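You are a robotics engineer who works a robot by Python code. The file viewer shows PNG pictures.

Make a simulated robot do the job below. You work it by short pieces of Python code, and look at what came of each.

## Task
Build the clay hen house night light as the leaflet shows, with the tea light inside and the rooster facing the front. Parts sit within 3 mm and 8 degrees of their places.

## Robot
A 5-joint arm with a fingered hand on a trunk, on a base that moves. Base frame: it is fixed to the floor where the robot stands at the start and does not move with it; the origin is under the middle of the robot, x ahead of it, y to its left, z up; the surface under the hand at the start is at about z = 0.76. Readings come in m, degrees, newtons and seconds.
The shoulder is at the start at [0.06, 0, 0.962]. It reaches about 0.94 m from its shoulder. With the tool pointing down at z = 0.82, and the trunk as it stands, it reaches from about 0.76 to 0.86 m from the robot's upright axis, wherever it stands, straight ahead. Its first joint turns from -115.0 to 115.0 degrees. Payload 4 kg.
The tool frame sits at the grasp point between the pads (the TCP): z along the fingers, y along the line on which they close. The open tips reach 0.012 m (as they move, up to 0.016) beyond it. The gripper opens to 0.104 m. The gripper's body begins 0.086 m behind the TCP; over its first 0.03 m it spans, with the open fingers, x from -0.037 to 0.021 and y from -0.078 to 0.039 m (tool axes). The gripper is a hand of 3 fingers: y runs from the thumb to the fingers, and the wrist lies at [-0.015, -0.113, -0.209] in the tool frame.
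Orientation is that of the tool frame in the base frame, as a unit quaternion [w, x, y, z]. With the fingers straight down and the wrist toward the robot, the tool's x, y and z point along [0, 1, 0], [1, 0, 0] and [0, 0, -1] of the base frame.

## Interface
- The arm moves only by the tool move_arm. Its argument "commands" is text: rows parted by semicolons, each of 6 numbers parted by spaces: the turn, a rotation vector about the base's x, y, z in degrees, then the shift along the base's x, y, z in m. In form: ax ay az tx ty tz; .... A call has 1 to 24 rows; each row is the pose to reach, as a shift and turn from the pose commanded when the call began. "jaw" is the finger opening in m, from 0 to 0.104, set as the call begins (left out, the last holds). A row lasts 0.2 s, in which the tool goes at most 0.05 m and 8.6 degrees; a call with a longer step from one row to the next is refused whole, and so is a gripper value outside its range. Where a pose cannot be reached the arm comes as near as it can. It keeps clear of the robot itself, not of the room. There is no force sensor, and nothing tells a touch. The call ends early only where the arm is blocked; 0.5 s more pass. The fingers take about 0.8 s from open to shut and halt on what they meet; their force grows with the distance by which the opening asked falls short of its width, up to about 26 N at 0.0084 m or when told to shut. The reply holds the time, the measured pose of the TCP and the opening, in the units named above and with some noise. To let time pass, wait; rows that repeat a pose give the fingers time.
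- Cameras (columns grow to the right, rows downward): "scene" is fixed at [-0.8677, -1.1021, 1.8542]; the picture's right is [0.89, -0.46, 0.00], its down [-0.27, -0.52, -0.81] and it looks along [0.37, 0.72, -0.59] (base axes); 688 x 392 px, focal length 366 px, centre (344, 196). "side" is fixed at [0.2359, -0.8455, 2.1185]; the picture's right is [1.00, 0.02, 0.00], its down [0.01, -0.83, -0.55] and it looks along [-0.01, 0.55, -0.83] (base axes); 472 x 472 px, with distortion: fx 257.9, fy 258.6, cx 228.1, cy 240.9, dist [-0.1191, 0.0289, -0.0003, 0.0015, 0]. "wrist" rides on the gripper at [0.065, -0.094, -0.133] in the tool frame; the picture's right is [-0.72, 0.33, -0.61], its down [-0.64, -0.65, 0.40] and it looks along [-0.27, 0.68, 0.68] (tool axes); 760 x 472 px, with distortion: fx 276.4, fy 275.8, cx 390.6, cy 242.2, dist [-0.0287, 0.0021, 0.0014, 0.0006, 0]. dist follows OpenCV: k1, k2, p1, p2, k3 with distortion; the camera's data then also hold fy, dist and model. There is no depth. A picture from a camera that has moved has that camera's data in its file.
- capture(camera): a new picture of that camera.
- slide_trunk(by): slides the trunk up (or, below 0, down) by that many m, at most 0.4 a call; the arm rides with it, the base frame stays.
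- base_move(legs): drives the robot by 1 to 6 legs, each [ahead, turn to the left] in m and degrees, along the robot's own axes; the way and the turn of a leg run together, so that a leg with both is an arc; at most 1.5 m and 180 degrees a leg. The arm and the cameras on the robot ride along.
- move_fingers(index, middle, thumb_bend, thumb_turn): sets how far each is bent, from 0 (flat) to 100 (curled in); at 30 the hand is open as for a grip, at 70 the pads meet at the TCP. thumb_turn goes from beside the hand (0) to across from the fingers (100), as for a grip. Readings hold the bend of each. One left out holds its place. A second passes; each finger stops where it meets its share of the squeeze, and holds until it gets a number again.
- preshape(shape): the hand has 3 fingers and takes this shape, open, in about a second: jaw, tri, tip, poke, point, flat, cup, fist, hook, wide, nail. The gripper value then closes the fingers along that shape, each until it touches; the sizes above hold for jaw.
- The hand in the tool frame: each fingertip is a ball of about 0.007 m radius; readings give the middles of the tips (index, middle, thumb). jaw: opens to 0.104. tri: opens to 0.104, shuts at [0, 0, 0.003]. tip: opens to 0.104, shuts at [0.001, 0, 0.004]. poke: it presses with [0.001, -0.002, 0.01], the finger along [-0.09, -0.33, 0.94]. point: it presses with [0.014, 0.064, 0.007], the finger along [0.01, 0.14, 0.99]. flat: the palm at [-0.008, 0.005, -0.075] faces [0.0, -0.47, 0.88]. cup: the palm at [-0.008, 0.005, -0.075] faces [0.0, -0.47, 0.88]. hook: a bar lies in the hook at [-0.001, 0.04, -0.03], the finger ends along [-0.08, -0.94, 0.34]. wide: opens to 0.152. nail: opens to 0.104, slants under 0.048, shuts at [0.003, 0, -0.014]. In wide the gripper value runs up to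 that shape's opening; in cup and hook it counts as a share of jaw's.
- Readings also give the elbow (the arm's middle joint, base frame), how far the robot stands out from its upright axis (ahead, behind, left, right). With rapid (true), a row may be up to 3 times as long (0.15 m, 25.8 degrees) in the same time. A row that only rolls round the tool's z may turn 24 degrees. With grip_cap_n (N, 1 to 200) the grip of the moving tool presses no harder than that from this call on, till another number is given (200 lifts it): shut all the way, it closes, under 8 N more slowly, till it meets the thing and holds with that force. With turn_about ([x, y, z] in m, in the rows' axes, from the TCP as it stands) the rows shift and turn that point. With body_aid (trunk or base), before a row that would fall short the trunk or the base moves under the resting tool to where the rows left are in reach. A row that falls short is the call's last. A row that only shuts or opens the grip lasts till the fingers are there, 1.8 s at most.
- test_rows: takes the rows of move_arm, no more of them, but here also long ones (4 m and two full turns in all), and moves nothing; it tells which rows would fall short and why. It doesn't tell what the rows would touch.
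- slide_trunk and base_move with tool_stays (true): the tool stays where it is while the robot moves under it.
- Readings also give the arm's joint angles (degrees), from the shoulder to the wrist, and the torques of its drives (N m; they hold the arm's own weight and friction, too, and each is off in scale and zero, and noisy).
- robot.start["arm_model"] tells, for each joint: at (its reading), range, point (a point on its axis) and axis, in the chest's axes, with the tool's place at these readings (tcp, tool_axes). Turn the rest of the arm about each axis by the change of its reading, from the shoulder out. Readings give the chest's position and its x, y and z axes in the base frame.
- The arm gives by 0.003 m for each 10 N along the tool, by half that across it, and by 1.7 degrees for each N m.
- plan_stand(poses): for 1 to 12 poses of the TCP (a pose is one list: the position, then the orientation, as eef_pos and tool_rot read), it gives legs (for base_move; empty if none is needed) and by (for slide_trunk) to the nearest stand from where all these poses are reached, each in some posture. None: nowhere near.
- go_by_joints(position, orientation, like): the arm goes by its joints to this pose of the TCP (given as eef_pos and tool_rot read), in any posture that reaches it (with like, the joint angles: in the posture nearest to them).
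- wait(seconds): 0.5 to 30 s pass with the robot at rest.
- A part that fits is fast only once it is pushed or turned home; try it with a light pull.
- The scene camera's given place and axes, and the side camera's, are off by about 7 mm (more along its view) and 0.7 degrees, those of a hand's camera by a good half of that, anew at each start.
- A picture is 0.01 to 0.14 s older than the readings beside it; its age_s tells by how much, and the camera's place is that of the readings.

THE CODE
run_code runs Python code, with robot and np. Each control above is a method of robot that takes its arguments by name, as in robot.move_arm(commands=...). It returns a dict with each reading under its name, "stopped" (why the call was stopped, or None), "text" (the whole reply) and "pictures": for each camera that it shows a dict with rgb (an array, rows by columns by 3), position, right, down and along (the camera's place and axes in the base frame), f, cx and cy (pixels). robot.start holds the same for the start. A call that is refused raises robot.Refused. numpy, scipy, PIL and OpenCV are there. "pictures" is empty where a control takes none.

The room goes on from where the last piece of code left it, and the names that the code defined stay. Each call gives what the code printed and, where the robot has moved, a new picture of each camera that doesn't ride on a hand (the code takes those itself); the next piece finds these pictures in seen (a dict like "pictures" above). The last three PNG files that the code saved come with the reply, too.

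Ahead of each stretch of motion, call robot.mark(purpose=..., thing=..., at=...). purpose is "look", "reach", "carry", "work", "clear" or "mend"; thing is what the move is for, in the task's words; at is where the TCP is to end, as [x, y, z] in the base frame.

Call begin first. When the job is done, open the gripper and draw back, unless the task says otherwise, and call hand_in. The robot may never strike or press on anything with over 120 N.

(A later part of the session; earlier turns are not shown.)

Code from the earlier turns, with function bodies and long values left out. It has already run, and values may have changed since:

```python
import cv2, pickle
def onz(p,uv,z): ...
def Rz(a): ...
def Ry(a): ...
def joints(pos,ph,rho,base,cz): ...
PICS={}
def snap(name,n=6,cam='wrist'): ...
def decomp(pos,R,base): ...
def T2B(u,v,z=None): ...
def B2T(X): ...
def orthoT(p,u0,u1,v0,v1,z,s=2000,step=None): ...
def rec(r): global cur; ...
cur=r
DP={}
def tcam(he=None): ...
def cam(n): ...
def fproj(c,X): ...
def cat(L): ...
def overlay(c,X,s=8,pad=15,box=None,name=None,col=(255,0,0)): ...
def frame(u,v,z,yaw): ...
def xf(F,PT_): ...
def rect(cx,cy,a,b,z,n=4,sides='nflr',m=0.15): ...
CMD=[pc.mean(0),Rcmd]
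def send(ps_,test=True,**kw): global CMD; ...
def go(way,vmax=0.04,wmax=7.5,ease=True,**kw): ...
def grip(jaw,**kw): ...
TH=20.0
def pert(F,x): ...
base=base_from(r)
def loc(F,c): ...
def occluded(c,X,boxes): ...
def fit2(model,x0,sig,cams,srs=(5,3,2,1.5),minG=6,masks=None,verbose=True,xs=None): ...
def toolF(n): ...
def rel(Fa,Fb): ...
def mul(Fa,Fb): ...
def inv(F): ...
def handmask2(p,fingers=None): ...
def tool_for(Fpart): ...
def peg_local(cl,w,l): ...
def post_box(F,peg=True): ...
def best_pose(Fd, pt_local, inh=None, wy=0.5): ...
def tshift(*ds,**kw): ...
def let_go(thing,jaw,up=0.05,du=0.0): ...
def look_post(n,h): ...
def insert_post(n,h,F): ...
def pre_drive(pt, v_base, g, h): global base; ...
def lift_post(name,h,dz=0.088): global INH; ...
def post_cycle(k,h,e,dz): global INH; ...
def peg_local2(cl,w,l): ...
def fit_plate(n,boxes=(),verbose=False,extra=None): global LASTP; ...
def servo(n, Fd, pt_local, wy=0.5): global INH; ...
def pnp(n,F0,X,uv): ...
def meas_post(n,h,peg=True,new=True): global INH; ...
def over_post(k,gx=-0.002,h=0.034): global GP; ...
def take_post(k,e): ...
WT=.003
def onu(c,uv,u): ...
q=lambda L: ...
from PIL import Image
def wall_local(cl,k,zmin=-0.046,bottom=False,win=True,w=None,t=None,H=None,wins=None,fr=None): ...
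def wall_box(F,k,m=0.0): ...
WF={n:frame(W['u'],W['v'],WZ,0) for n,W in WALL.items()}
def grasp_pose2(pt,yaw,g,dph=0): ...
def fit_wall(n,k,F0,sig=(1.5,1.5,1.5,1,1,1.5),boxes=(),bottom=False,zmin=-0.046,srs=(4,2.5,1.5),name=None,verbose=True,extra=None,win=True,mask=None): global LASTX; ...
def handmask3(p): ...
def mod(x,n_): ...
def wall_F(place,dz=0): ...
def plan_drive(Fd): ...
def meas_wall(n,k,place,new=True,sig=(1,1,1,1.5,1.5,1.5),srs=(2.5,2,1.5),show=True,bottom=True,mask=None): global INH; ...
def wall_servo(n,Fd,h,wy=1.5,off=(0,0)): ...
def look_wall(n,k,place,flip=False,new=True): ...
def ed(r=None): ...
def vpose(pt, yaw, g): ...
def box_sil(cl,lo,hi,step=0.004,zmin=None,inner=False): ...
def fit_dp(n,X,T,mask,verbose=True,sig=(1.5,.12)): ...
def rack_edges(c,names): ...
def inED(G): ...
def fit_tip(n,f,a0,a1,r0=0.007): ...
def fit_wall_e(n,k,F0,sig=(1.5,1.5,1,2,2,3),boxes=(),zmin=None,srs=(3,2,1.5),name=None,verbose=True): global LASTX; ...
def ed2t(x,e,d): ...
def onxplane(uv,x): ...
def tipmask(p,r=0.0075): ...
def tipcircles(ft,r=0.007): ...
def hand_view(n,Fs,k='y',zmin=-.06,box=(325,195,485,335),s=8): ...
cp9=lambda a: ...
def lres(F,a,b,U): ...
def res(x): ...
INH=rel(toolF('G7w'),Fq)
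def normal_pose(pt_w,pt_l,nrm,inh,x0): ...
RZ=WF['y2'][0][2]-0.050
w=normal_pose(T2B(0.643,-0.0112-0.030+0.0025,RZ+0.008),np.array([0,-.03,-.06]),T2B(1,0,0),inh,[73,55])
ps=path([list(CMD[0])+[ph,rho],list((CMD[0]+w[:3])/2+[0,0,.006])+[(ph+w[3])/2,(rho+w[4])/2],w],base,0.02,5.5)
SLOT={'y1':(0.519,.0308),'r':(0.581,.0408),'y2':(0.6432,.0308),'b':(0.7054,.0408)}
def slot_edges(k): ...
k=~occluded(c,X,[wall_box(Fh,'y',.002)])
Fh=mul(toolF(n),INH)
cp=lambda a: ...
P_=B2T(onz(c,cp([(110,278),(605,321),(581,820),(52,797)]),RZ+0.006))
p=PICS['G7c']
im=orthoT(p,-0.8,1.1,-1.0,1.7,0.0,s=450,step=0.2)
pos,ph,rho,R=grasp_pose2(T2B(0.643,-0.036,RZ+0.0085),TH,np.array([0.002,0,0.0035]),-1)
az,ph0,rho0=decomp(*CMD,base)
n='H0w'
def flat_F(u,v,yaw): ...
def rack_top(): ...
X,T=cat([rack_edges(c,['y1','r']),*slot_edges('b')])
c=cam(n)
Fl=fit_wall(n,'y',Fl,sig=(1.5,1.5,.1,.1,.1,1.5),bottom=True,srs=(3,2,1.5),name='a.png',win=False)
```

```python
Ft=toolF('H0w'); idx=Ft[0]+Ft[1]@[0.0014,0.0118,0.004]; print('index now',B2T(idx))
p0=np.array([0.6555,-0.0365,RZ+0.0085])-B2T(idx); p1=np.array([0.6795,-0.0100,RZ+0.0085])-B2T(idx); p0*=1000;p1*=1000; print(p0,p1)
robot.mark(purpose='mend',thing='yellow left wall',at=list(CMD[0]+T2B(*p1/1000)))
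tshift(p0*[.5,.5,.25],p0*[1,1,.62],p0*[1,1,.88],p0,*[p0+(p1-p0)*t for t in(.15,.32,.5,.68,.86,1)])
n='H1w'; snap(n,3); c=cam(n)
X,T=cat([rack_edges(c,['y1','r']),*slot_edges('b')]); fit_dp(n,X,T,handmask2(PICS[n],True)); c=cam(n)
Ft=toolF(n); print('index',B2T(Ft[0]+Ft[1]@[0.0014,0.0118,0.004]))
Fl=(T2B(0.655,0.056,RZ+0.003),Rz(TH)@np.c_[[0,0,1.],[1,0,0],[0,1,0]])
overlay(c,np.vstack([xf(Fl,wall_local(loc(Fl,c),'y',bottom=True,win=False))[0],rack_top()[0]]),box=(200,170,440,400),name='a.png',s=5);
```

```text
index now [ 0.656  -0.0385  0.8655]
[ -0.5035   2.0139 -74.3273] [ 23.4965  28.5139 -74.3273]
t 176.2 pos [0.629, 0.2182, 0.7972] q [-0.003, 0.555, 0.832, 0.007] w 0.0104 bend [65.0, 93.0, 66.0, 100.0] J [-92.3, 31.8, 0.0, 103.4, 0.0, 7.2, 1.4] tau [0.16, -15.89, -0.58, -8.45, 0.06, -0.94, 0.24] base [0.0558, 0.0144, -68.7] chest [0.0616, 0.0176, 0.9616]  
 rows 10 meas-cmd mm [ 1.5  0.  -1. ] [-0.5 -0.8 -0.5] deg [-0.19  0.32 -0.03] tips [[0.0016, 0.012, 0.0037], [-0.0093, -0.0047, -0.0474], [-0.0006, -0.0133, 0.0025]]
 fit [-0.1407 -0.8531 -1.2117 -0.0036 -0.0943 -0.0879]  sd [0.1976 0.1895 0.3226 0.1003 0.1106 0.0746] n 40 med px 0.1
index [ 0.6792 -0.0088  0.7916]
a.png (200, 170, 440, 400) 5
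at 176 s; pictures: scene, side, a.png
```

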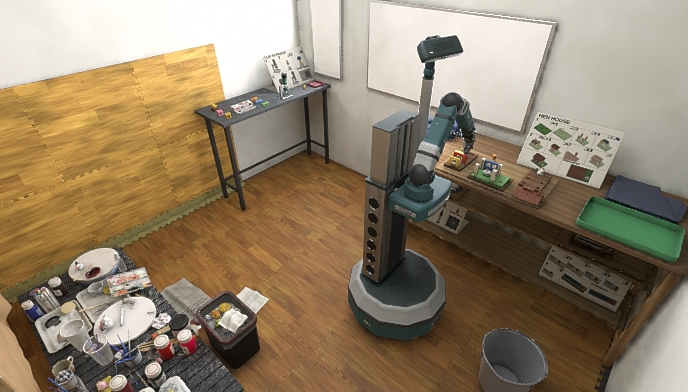

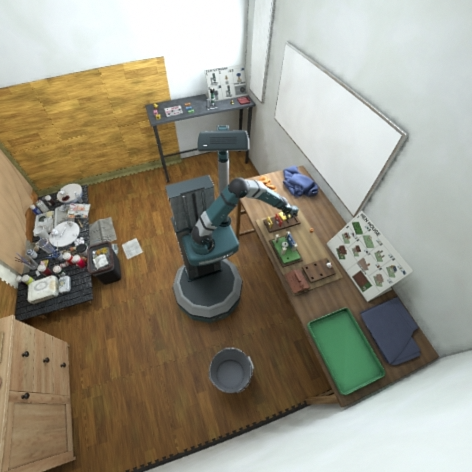

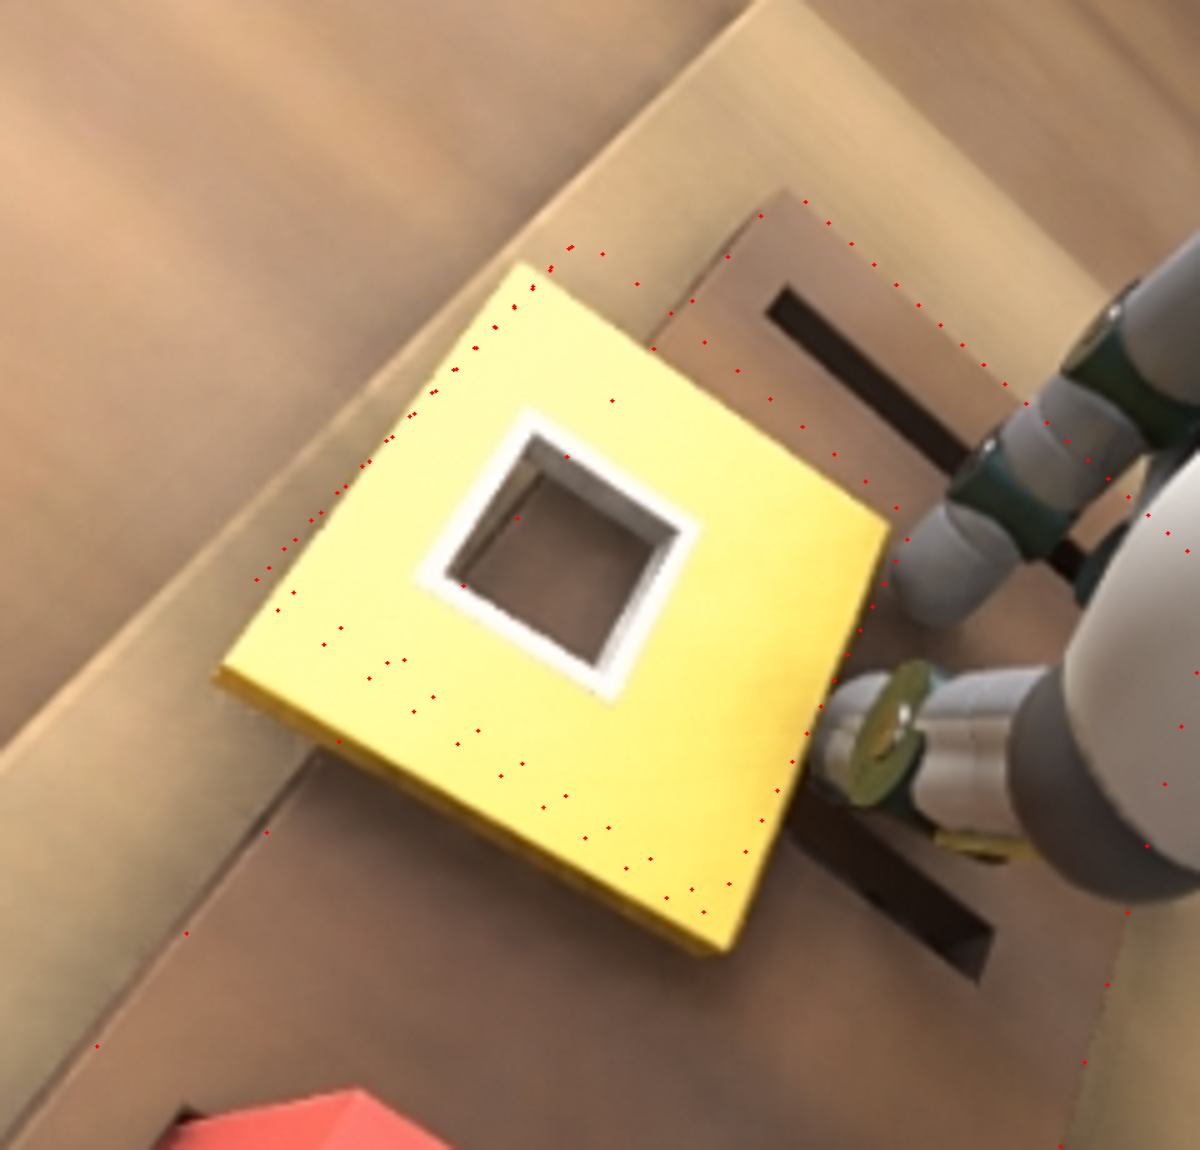

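```python
n='H1w'; c=cam(n); cp=lambda a:np.array(a,float)/5+[200,170]-.5
P_=B2T(onz(c,cp([(521,261),(890,524),(729,951),(222,664)]),RZ+0.006)); print(P_.round(4),np.linalg.norm(P_-np.roll(P_,1,0),axis=1))
m=(P_[0]+P_[3])/2; e=(P_[0]-P_[3]+P_[1]-P_[2]); yw=np.degrees(np.arctan2(e[1],e[0])); print(m,yw)
Fl=(T2B(m[0],m[1],RZ+0.003),Rz(TH+yw)@np.c_[[0,0,1.],[1,0,0],[0,1,0]])
def fit_box(n,F0,lo,hi,sig,mask,inner=False,srs=(3,2,1.5),boxes=(),name=None,piv=np.zeros(3),step=.003):
    global LASTX
    c=cam(n); X,T=box_sil(loc(F0,c),lo,hi,step=step,inner=inner); k=~occluded(c,xf(F0,(X,T))[0],boxes); X,T=X[k],T[k]
    def mk(x):
        G=pert((F0[0]+F0[1]@piv,F0[1]),np.r_[x[:3]/1000,x[3:]]); return G[0]-G[1]@piv,G[1]
    x=fit2(lambda x,n_:xf(mk(x),(X,T)),np.zeros(6),sig,{n:c},srs,8,{n:mask},True); F=mk(x)
    Xw=xf(F,(X,T))[0]; uv=fproj(c,Xw).astype(int); LASTX=Xw[mask[np.clip(uv[:,1],0,471),np.clip(uv[:,0],0,759)]==0]
    if name: overlay(c,LASTX,name=name,pad=30,s=8)
    return F
Fl=fit_box(n,Fl,(-WT,-.03,-.06),(WT,.03,0),(1,1,.1,.1,.1,1),handmask2(PICS[n],True),name='a.png'); print(B2T(Fl[0]),B2T(Fl[1].T).round(3))
yw=np.degrees(np.arctan2(Fl[1][1,1],Fl[1][0,1])); pt=Fl[0]+Fl[1]@[0,0,-0.0062]; g=np.array([0.0005,-0.0008,0.0032])
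pos,ph,rho,R=grasp_pose2(pt,yw,g,-0.8); print(B2T(pt),B2T(pos),ph,rho,B2T(R.T).round(3),joints(pos,ph,rho,base,.962))
```

```text
[[ 0.6755  0.0591  0.7887]
 [ 0.6821 -0.0007  0.7887]
 [ 0.622  -0.0076  0.7887]
 [ 0.6153  0.0528  0.7887]] [0.0605 0.0603 0.0605 0.0608]
[0.6454 0.056  0.7887] 6.272306919089963
 fit [-0.1638 -0.1984  0.277  -0.0906 -0.184  -0.0386]  sd [0.0713 0.0476 0.0876 0.0944 0.0865 0.1056] n 79 med px 0.16
a.png (216, 193, 403, 390) 5
[0.6452 0.0559 0.786 ] [[-0.002  0.003  1.   ]
 [ 0.994  0.109  0.002]
 [-0.109  0.994 -0.003]]
[0.6458 0.0497 0.786 ] [0.6467 0.0491 0.7892] 52.134806969091755 3.940436664511806 [[-0.109  0.993  0.042]
 [ 0.994  0.109  0.014]
 [ 0.009  0.043 -0.999]] [-98.0338  31.352  106.1789   4.6039   3.9404]
at 176 s; pictures: a.png
```

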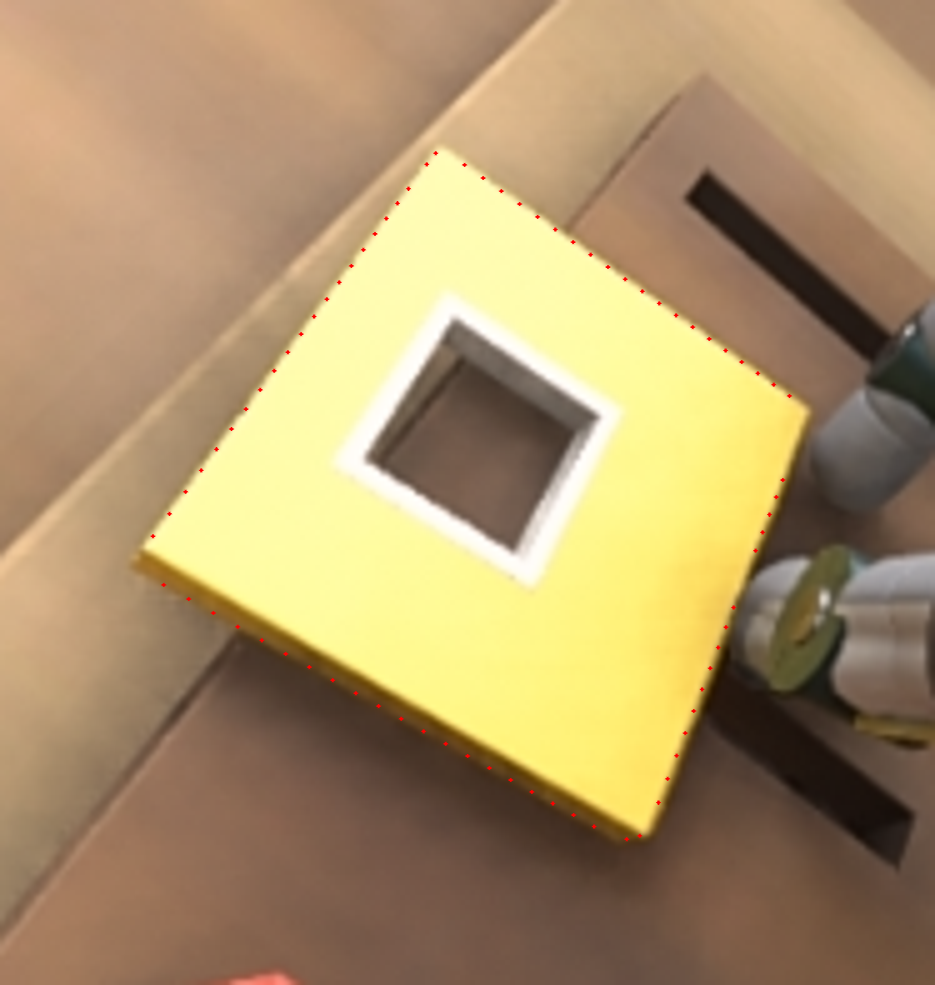

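```python
tshift([-1,2,0],[-2,3.8,0],[-2,2.5,6],[-3,3,20])
w0=list(pos+T2B(-0.001,0.004,0.022))+[ph,rho]
robot.mark(purpose='reach',thing='yellow left wall',at=list(pos+T2B(-0.001,0.004,0)))
go([list(CMD[0]+T2B(-0.004,0.025,0.008))+[ph,(rho+1.4)/2],w0],vmax=0.022,jaw=0.072)
n='H2w'; snap(n,3); c=cam(n)
X,T=cat([rack_edges(c,['y1','r']),*slot_edges('b'),rack_top()]); k=~occluded(c,X,[wall_box(Fl,'y',.006),wall_box(WF['r'],'r',-.0005),wall_box(WF['y1'],'y',-.0005)]); fit_dp(n,X[k],T[k],handmask2(PICS[n],True))
Fl=fit_box(n,(Fl[0]+T2B(-0.0005,0.0036,0),Fl[1]),(-WT,-.03,-.06),(WT,.03,0),(1.5,1.5,.1,.1,.1,2),handmask2(PICS[n],True),srs=(5,3,2,1.5),name='a.png'); print(B2T(Fl[0]),B2T(Fl[1].T).round(3))
Ft=toolF(n); print('tips in wall frame',[(Fl[1].T@(Ft[0]+Ft[1]@f-Fl[0])*1000).round(1) for f in np.array(cur['fingertips'])])
Image.fromarray(PICS[n]['rgb']).resize((1520,944),Image.LANCZOS).save('b.png')
```

```text
t 177.3 pos [0.6239, 0.2197, 0.8179] q [-0.003, 0.552, 0.834, 0.008] w 0.0105 bend [65.0, 93.0, 66.0, 100.0] J [-92.6, 29.3, 0.0, 103.7, 0.0, 9.3, 1.2] tau [0.39, -14.64, -0.72, -9.11, 0.0, -0.8, 0.13] base [0.0558, 0.0144, -68.7] chest [0.061, 0.0176, 0.9621]  
 rows 4 meas-cmd mm [ 0.5  0.7 -1.1] [-1.8 -1.1  0.2] deg [-0.18  0.17  0.06] tips [[0.0016, 0.012, 0.0037], [-0.0093, -0.0047, -0.0474], [-0.0006, -0.0133, 0.0025]]
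t 178.6 pos [0.5895, 0.2696, 0.8112] q [-0.014, 0.525, 0.851, 0.016] w 0.0707 bend [42.0, 93.0, 44.0, 100.0] J [-98.3, 28.9, 0.0, 105.8, 0.0, 7.6, 3.8] tau [-0.09, -14.62, -0.48, -9.5, 0.07, -0.77, 0.33] base [0.0558, 0.0144, -68.7] chest [0.0613, 0.0177, 0.9621]  
 rows 5 meas-cmd mm [ 2.8 -0.1 -1. ] [ 1.  -1.2  0. ] deg [-0.22 -0.05  0.16] tips [[0.0003, 0.0429, 0.0043], [-0.0093, -0.0047, -0.0474], [-0.0003, -0.0435, 0.0033]]
 fit [ 0.0224 -1.3998 -2.4114  0.0402 -0.1514 -0.0614]  sd [0.1863 0.1481 0.3608 0.0935 0.0846 0.0728] n 40 med px 0.13
 fit [ 0.4888 -1.0512 -0.0342  0.0362  0.0202 -0.5556]  sd [0.1193 0.0604 0.0972 0.099  0.0949 0.1473] n 46 med px 0.08
a.png (309, 240, 446, 419) 6
[0.6448 0.0583 0.7859] [[-0.002  0.002  1.   ]
 [ 0.995  0.099  0.002]
 [-0.099  0.995 -0.002]]
tips in wall frame [array([18.1, 45.3, -6.6]), array([ 68.7,  -2.8, -19.2]), array([ 17.9, -41.1,  -8.8])]
at 179 s; pictures: scene, side, a.png, b.png
```

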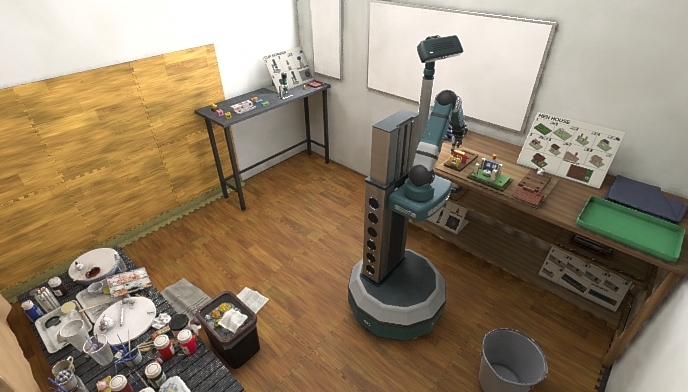

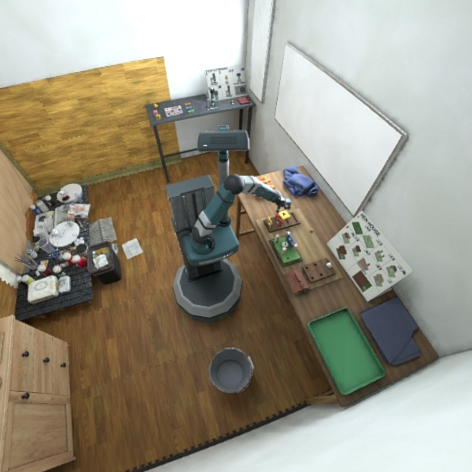

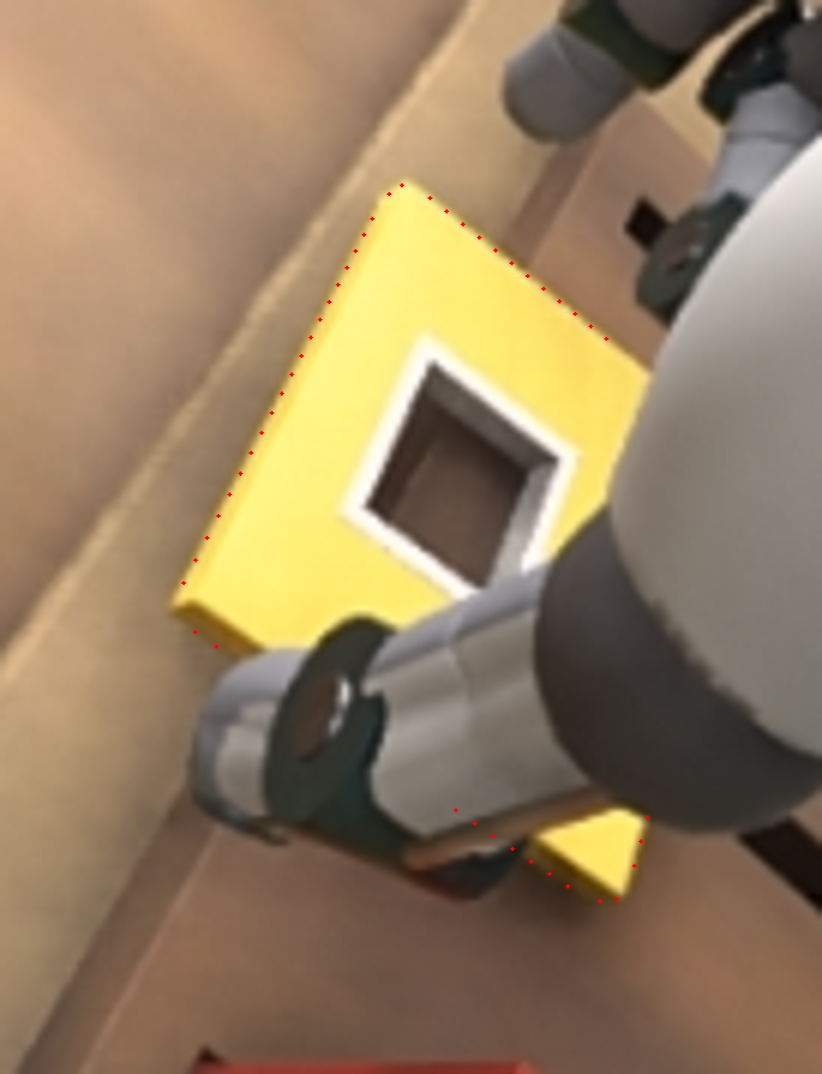

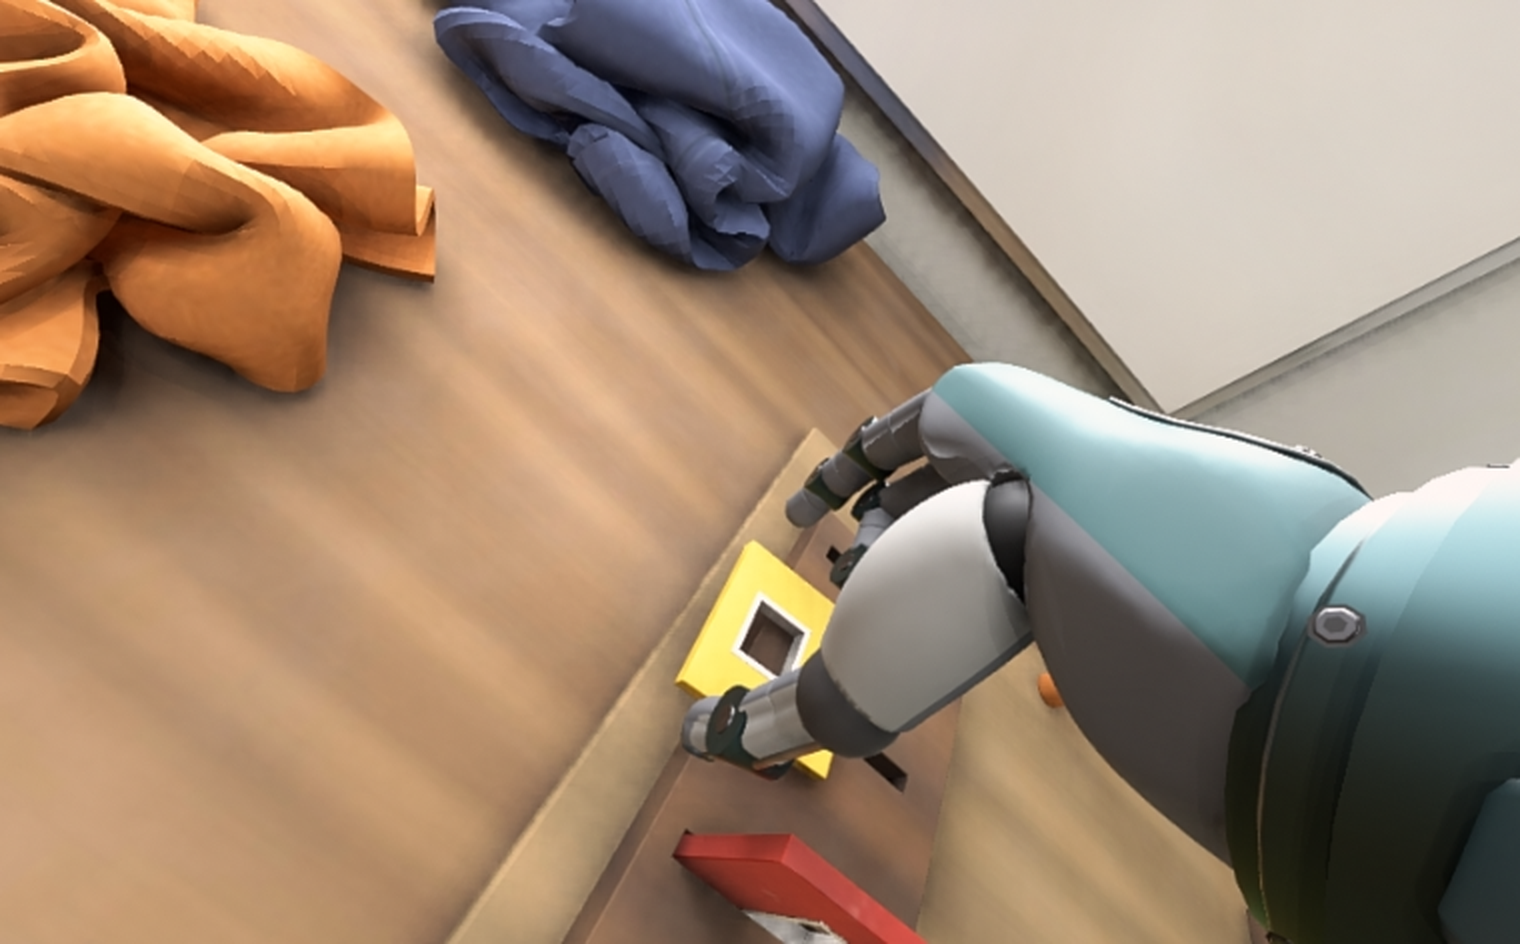

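```python
d=B2T(Fl[1]@[-18.8,-1.8,1.8]); print(d)
tshift(d*[1,1,.55],d)
n='H3w'; snap(n,3); c=cam(n)
X,T=cat([rack_edges(c,['y1','r']),*slot_edges('b'),rack_top()]); k=~occluded(c,X,[wall_box(Fl,'y',.003),wall_box(WF['r'],'r',-.0005),wall_box(WF['y1'],'y',-.0005)]); fit_dp(n,X[k],T[k],handmask2(PICS[n],True))
F_=fit_box(n,Fl,(-WT,-.03,-.06),(WT,.03,0),(1.5,1.5,1.5,.1,.1,1),handmask2(PICS[n],True),srs=(3,2,1.5),name='a.png'); print(B2T(F_[0]))
Ft=toolF(n)
for G in(Fl,F_): print('tips in wall frame',[(G[1].T@(Ft[0]+Ft[1]@f-G[0])*1000).round(1) for f in np.array(cur['fingertips'])[[0,2]]])
tc=tcam(); tc['rgb']=PICS[n]['rgb']; overlay(tc,tipcircles(np.array(cur['fingertips'])[[0,2]]),box=(315,215,465,400),name='b.png',s=6);
```

```text
[ -1.9253   1.5775 -18.8076]
t 179.4 pos [0.5869, 0.2706, 0.7922] q [-0.015, 0.523, 0.852, 0.017] w 0.0707 bend [42.0, 93.0, 44.0, 100.0] J [-98.5, 30.7, 0.0, 106.6, 0.0, 4.9, 3.9] tau [1.01, -14.97, -0.67, -9.07, 0.03, -0.97, 0.17] base [0.0558, 0.0144, -68.7] chest [0.0613, 0.0177, 0.9621]  
 rows 2 meas-cmd mm [ 1.8  1.4 -1.4] [ 0.7 -1.  -0.2] deg [-0.07  0.05  0.05] tips [[0.0003, 0.0429, 0.0043], [-0.0093, -0.0047, -0.0474], [-0.0003, -0.0435, 0.0033]]
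 fit [ 0.9803 -2.7882 -2.3001  0.0133 -0.0382 -0.1216]  sd [0.2096 0.1731 0.329  0.0969 0.082  0.0844] n 37 med px 0.08
 fit [ 0.4926 -0.2016 -0.7041 -0.0025 -0.0109 -0.0022]  sd [0.2669 0.0635 0.3257 0.0984 0.0974 0.1484] n 38 med px 0.07
a.png (327, 232, 467, 415) 6
[0.6452 0.0579 0.7852]
tips in wall frame [array([-1. , 43.4, -4.6]), array([ -1. , -42.9,  -6.8])]
tips in wall frame [array([-0.3, 43.1, -4.2]), array([ -0.3, -43.3,  -6.4])]
b.png (315, 215, 465, 400) 6
at 179 s; pictures: scene, side, a.png, b.png
```

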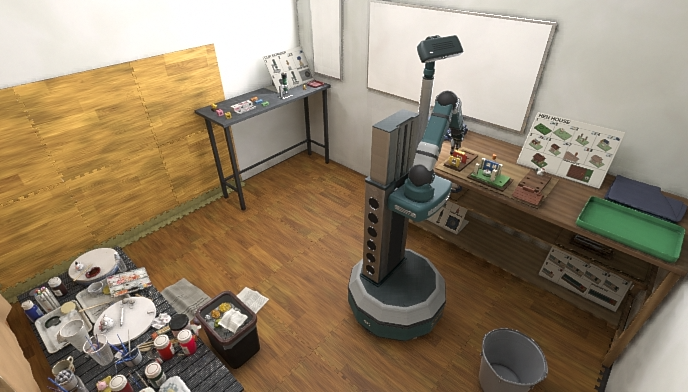

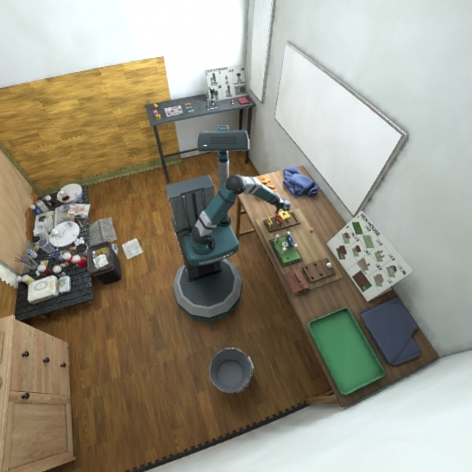

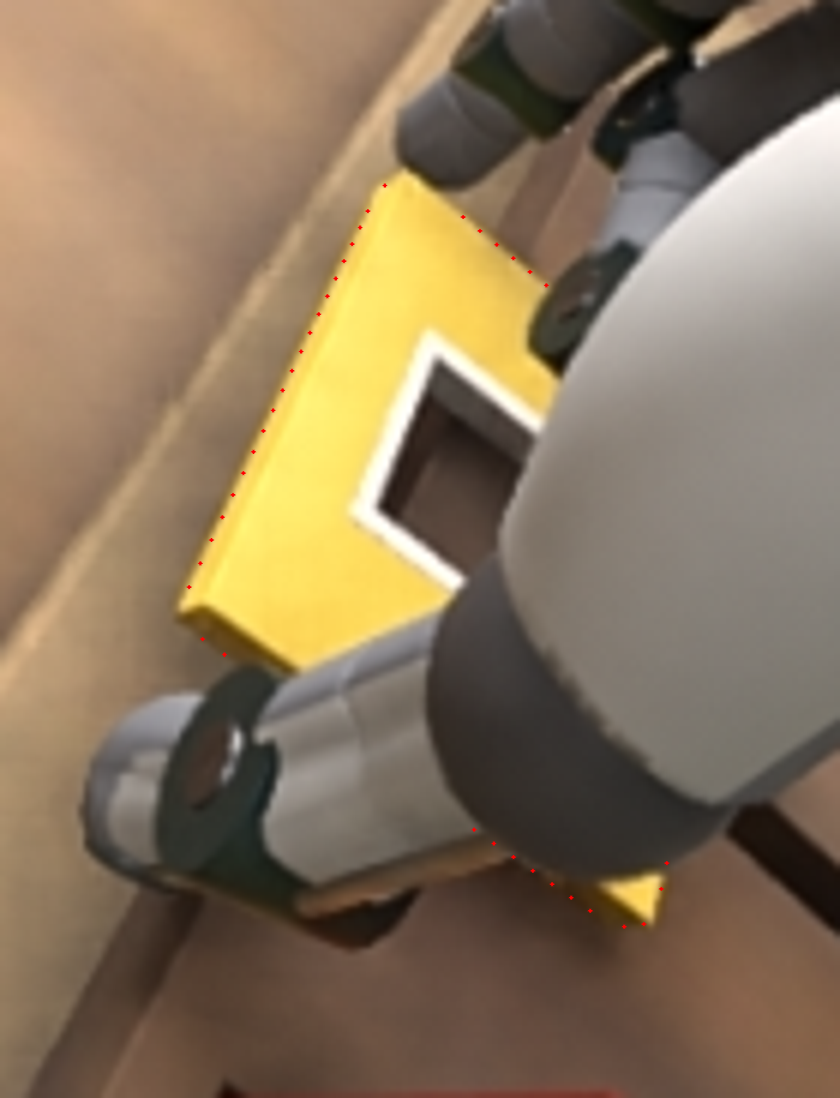

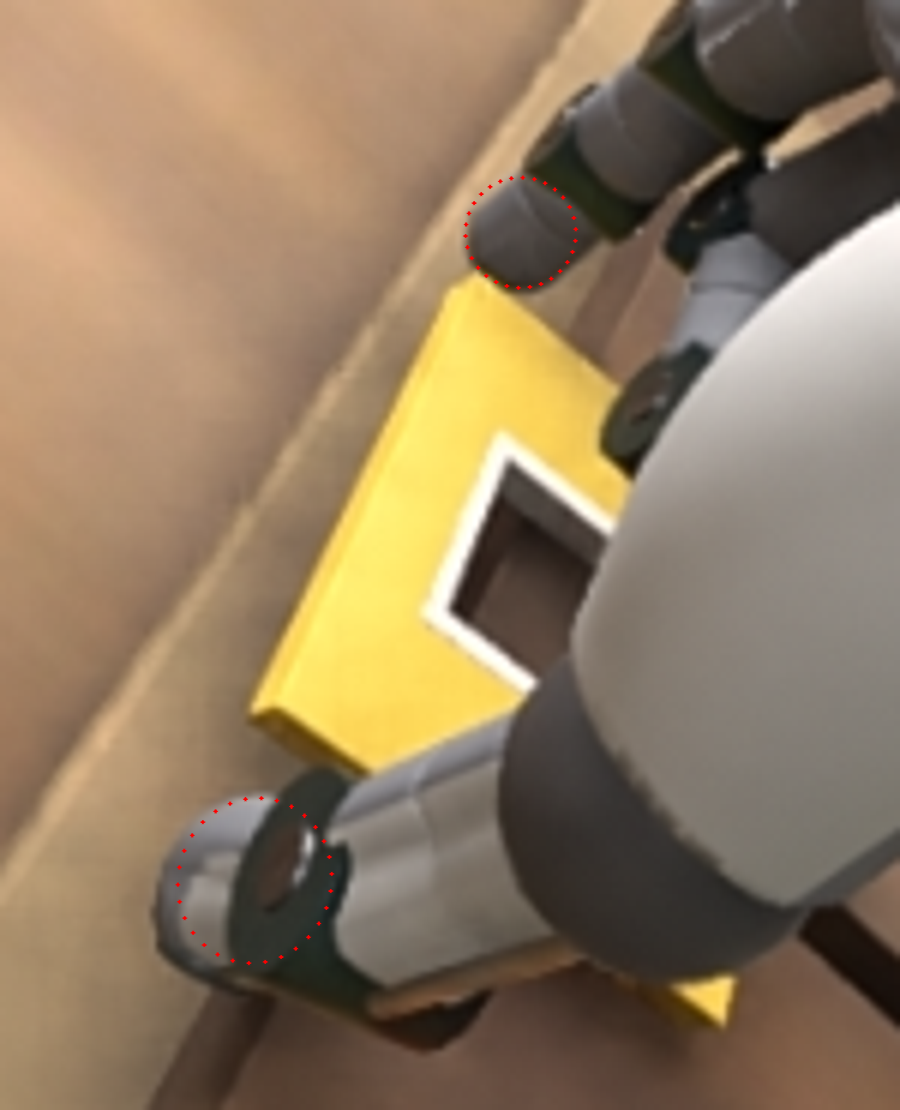

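```python
tshift(B2T(Fl[1]@[0.6,0,-0.8]))
grip(0.05,grip_cap_n=2.5)
n='H4w'; snap(n,3); tc=tcam(); tc['rgb']=PICS[n]['rgb']; overlay(tc,tipcircles(np.array(cur['fingertips'])[[0,2]]),box=(315,215,465,400),name='a.png',s=6);
robot.mark(purpose='carry',thing='yellow left wall',at=list(CMD[0]+Fl[1]@[0.018,0,-0.003]))
arcp=lambda a0,a1:B2T(Fl[1]@[54*(np.sin(np.radians(a1))-np.sin(np.radians(a0))),0,54*(np.cos(np.radians(a1))-np.cos(np.radians(a0)))])
tshift(arcp(0,5),arcp(0,11),arcp(0,18))
n='H5w'; snap(n,3); tc=tcam(); tc['rgb']=PICS[n]['rgb']; overlay(tc,tipcircles(np.array(cur['fingertips'])[[0,2]]),box=(315,215,465,400),name='b.png',s=6);
```

```text
t 179.7 pos [0.587, 0.2705, 0.7924] q [-0.015, 0.523, 0.852, 0.017] w 0.0707 bend [42.0, 93.0, 44.0, 100.0] J [-98.5, 30.7, 0.0, 106.6, 0.0, 5.0, 3.9] tau [-0.18, -15.56, -0.88, -9.26, 0.1, -0.81, 0.21] base [0.0558, 0.0144, -68.7] chest [0.0613, 0.0177, 0.9621]  
 rows 1 meas-cmd mm [ 1.5  2.1 -1.7] [ 0.5 -0.4 -0.6] deg [-0.07  0.04  0.12] tips [[0.0003, 0.0429, 0.0043], [-0.0093, -0.0047, -0.0474], [-0.0003, -0.0435, 0.0033]]
t 180.8 pos [0.5869, 0.2705, 0.7924] q [-0.015, 0.523, 0.852, 0.017] w 0.0569 bend [49.0, 95.0, 47.0, 100.0] J [-98.5, 30.7, 0.0, 106.6, 0.0, 5.0, 3.9] tau [0.69, -14.87, -0.25, -9.13, 0.03, -0.8, 0.15] base [0.0558, 0.0144, -68.7] chest [0.0613, 0.0177, 0.9621]  
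 rows 1 meas-cmd mm [ 1.4  2.1 -1.8] [ 0.4 -0.4 -0.6] deg [-0.07  0.05  0.12] tips [[-0.001, 0.0342, 0.0039], [-0.0091, -0.0045, -0.0507], [-0.0004, -0.0385, 0.0035]]
a.png (315, 215, 465, 400) 6
t 181.8 pos [0.5876, 0.2687, 0.8107] q [-0.014, 0.525, 0.851, 0.015] w 0.0568 bend [49.0, 96.0, 47.0, 100.0] J [-98.3, 28.7, 0.0, 106.2, 0.0, 7.3, 3.7] tau [0.8, -15.02, -0.72, -9.56, 0.01, -0.83, 0.19] base [0.0558, 0.0144, -68.7] chest [0.0612, 0.0176, 0.9621]  
 rows 3 meas-cmd mm [ 2.1  0.9 -0.8] [-0.   0.2  1. ] deg [-0.22  0.04  0.16] tips [[-0.001, 0.0342, 0.0039], [-0.0088, -0.0043, -0.0517], [-0.0004, -0.0385, 0.0035]]
b.png (315, 215, 465, 400) 6
at 182 s; pictures: scene, side, a.png, b.png
```

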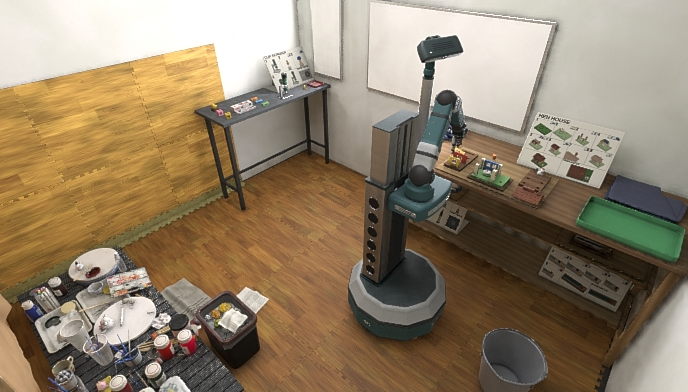

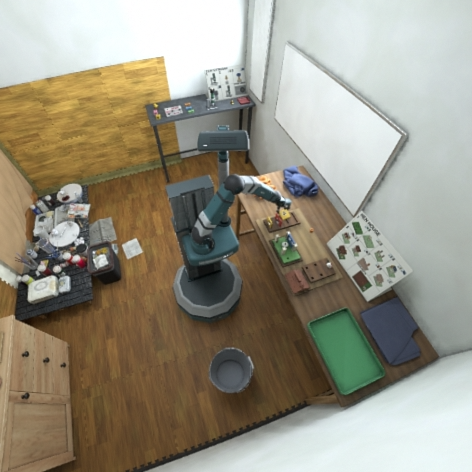

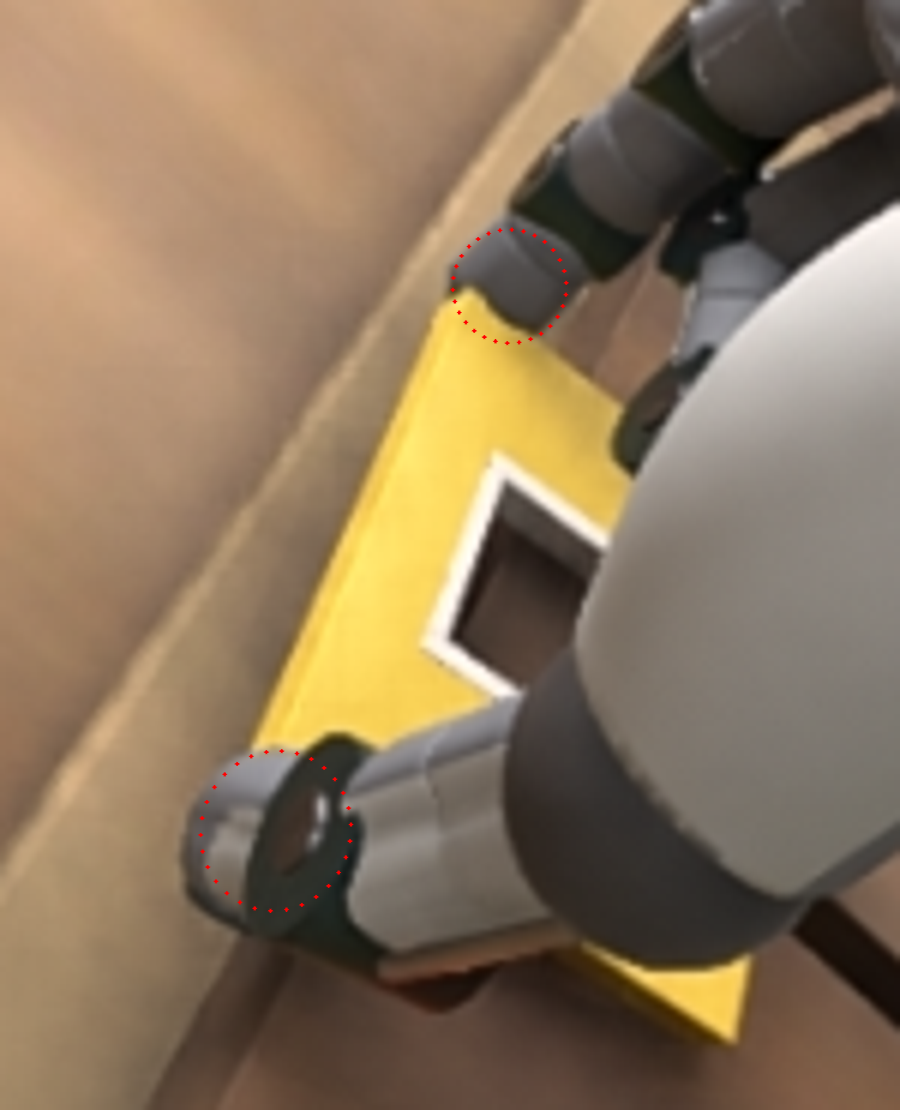

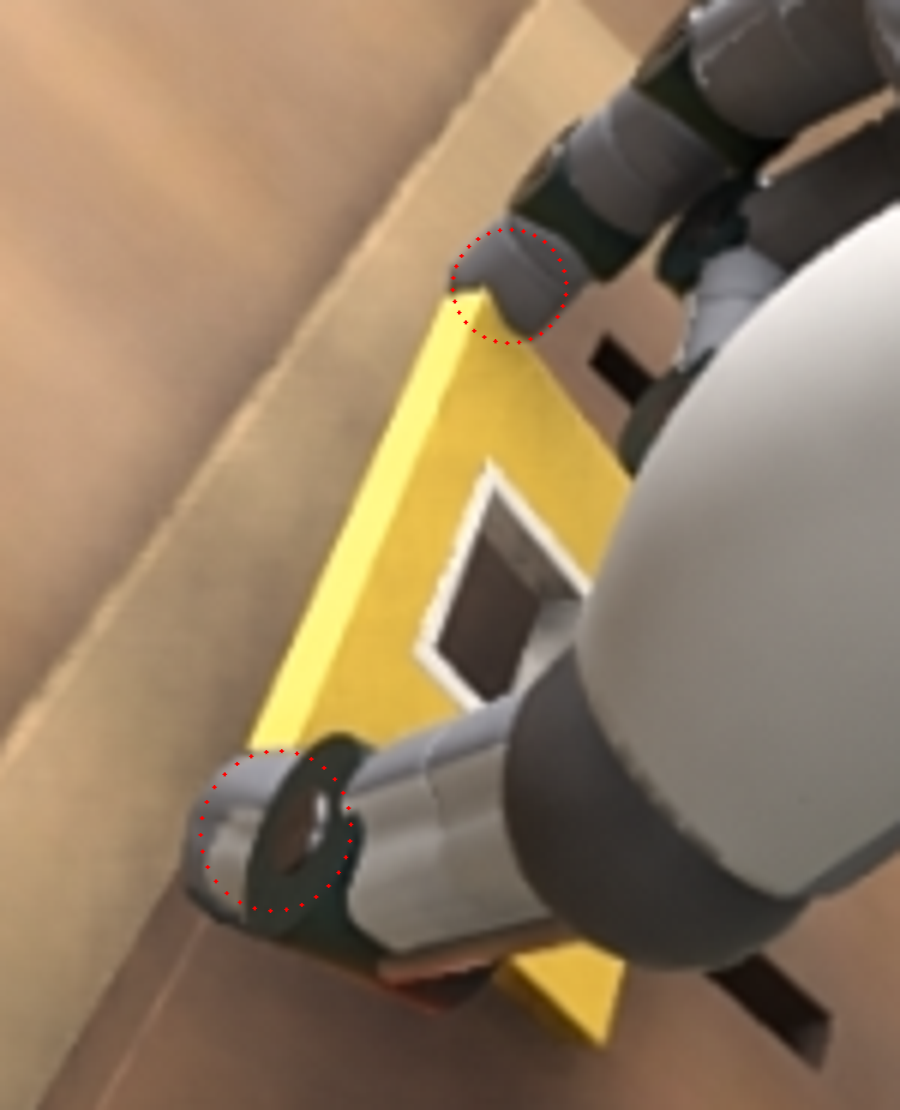

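```python
def hinge(F,a,piv=np.array([0,0,-0.006])):
    R=F[1]@Ry(a); return F[0]+F[1]@piv-R@piv,R
def rack_dp(n,Fw_,names=('y1','r'),slots=('b',),verbose=False):
    DP[n]=np.zeros(6); c=cam(n); L=[rack_edges(c,list(names)),rack_top()]
    for s_ in slots: L+=list(slot_edges(s_))
    X,T=cat(L); k=~occluded(c,X,[wall_box(Fw_,'y',.003)]+[wall_box(WF[m],m[0],-.0005) for m in names]); fit_dp(n,X[k],T[k],handmask2(PICS[n],True),verbose)
def mask_tip(p):
    m=handmask2(p,False); tc=tcam(); f=np.array(p['reading']['fingertips'][0])
    P=[f+[0,.002,-.002],np.array([f[0],0.052,-0.03]),np.array([f[0],0.04,-0.075])]; uv=fproj(tc,np.array(P))
    for i in range(2): cv2.line(m,tuple(uv[i].astype(int).tolist()),tuple(uv[i+1].astype(int).tolist()),255,16)
    cv2.circle(m,(428,287),14,255,-1); return m
def meas_piv(n,G0,sig=(1.5,1.5,1.5,3,3,1.5),inner=True,name='a.png',boxes=()):
    global INH
    F=mul(toolF(n),G0)
    F=fit_box(n,F,(-WT,-.03,-.06),(WT,.03,0),sig,mask_tip(PICS[n]),inner=inner,srs=(4,3,2,1.5),piv=np.array([0,0,-.006]),boxes=boxes)
    F=fit_box(n,F,(-WT,-.03,-.06),(WT,.03,0),sig,mask_tip(PICS[n]),inner=inner,srs=(2,1.5),piv=np.array([0,0,-.006]),name=name,boxes=boxes)
    Ft=toolF(n); INH=rel(Ft,F)
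    print('up',B2T(F[1][:,2]).round(3),'elev',np.degrees(np.arcsin(F[1][2,2])).round(1),'width axis',B2T(F[1][:,1]).round(3),'foot',B2T(F[0]-F[1][:,2]*.06).round(4))
    print('tips in wall frame',[(F[1].T@(Ft[0]+Ft[1]@f-F[0])*1000).round(1) for f in np.array(PICS[n]['reading']['fingertips'])[[0,2]]]); return F
G0=rel(toolF('H3w'),(F_[0]+Fl[1]@[-.0006,-.002,.0008],F_[1]))
G1=hinge(G0,18); print(B2T(mul(toolF('H5w'),G1)[1].T).round(2))
rack_dp('H5w',mul(toolF('H5w'),G1)); F=meas_piv('H5w',G1)
```

```text
[[ 0.03 -0.3   0.95]
 [ 1.    0.1   0.  ]
 [-0.09  0.95  0.3 ]]
 fit [ 0.0041 -1.6102  0.3315  1.4516  0.1583  1.6192]  sd [0.236  0.1376 0.3603 0.2074 0.4936 0.2544] n 70 med px 0.09
 fit [-0.0029 -0.0202 -0.037   0.0297 -0.0806  0.0456]  sd [0.2378 0.1417 0.3638 0.2172 0.5124 0.2584] n 70 med px 0.08
a.png (328, 233, 447, 418) 6
up [-0.124  0.937  0.327] elev 19.1 width axis [0.992 0.126 0.014] foot [ 0.6501 -0.0024  0.7861]
tips in wall frame [array([-0.1, 37.1, -6.1]), array([ -0.2, -35.6,  -4.7])]
at 182 s; pictures: a.png
```

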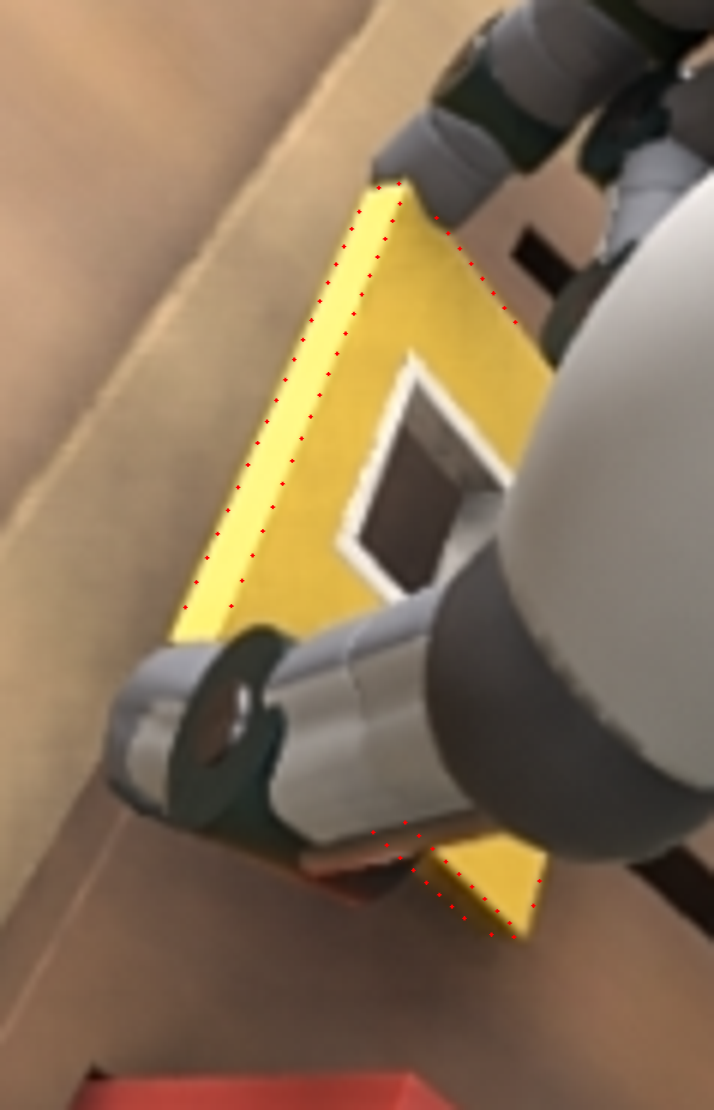

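```python
upd=B2T(F[1][:,2])*[1,1,0]; upd/=np.linalg.norm(upd)
def pp(a): a=np.radians(a); return upd*(54.6*np.cos(a)-3*np.sin(a))+np.array([0,0,54.6*np.sin(a)+3*np.cos(a)])
robot.mark(purpose='carry',thing='yellow left wall',at=list(CMD[0]+T2B(*(pp(60)-pp(19))/1000)))
tshift(*[pp(a)-pp(19) for a in(25,33,42,51,60)])
n='H6w'; snap(n,3); G1=hinge(INH,41); rack_dp(n,mul(toolF(n),G1))
tc=tcam(); tc['rgb']=PICS[n]['rgb']; overlay(tc,xf(G1,box_sil(loc(G1,tc),(-WT,-.03,-.06),(WT,.03,0),step=.003,inner=True))[0],box=(300,215,450,400),name='b.png',s=6);
```

```text
t 183.1 pos [0.5992, 0.2441, 0.8367] q [-0.016, 0.547, 0.837, 0.017] w 0.0568 bend [49.0, 96.0, 47.0, 100.0] J [-95.7, 25.7, 0.0, 105.7, 0.0, 10.8, 4.1] tau [0.74, -14.79, -0.62, -9.95, 0.05, -0.99, 0.12] base [0.0558, 0.0144, -68.7] chest [0.0614, 0.0177, 0.9621]  
 rows 5 meas-cmd mm [ 1.4 -1.2 -0.9] [-0.4 -1.4 -1.1] deg [-0.14  0.07 -0.19] tips [[-0.001, 0.0342, 0.0039], [-0.0088, -0.0043, -0.0517], [-0.0004, -0.0385, 0.0035]]
b.png (300, 215, 450, 400) 6
at 183 s; pictures: scene, side, b.png
```

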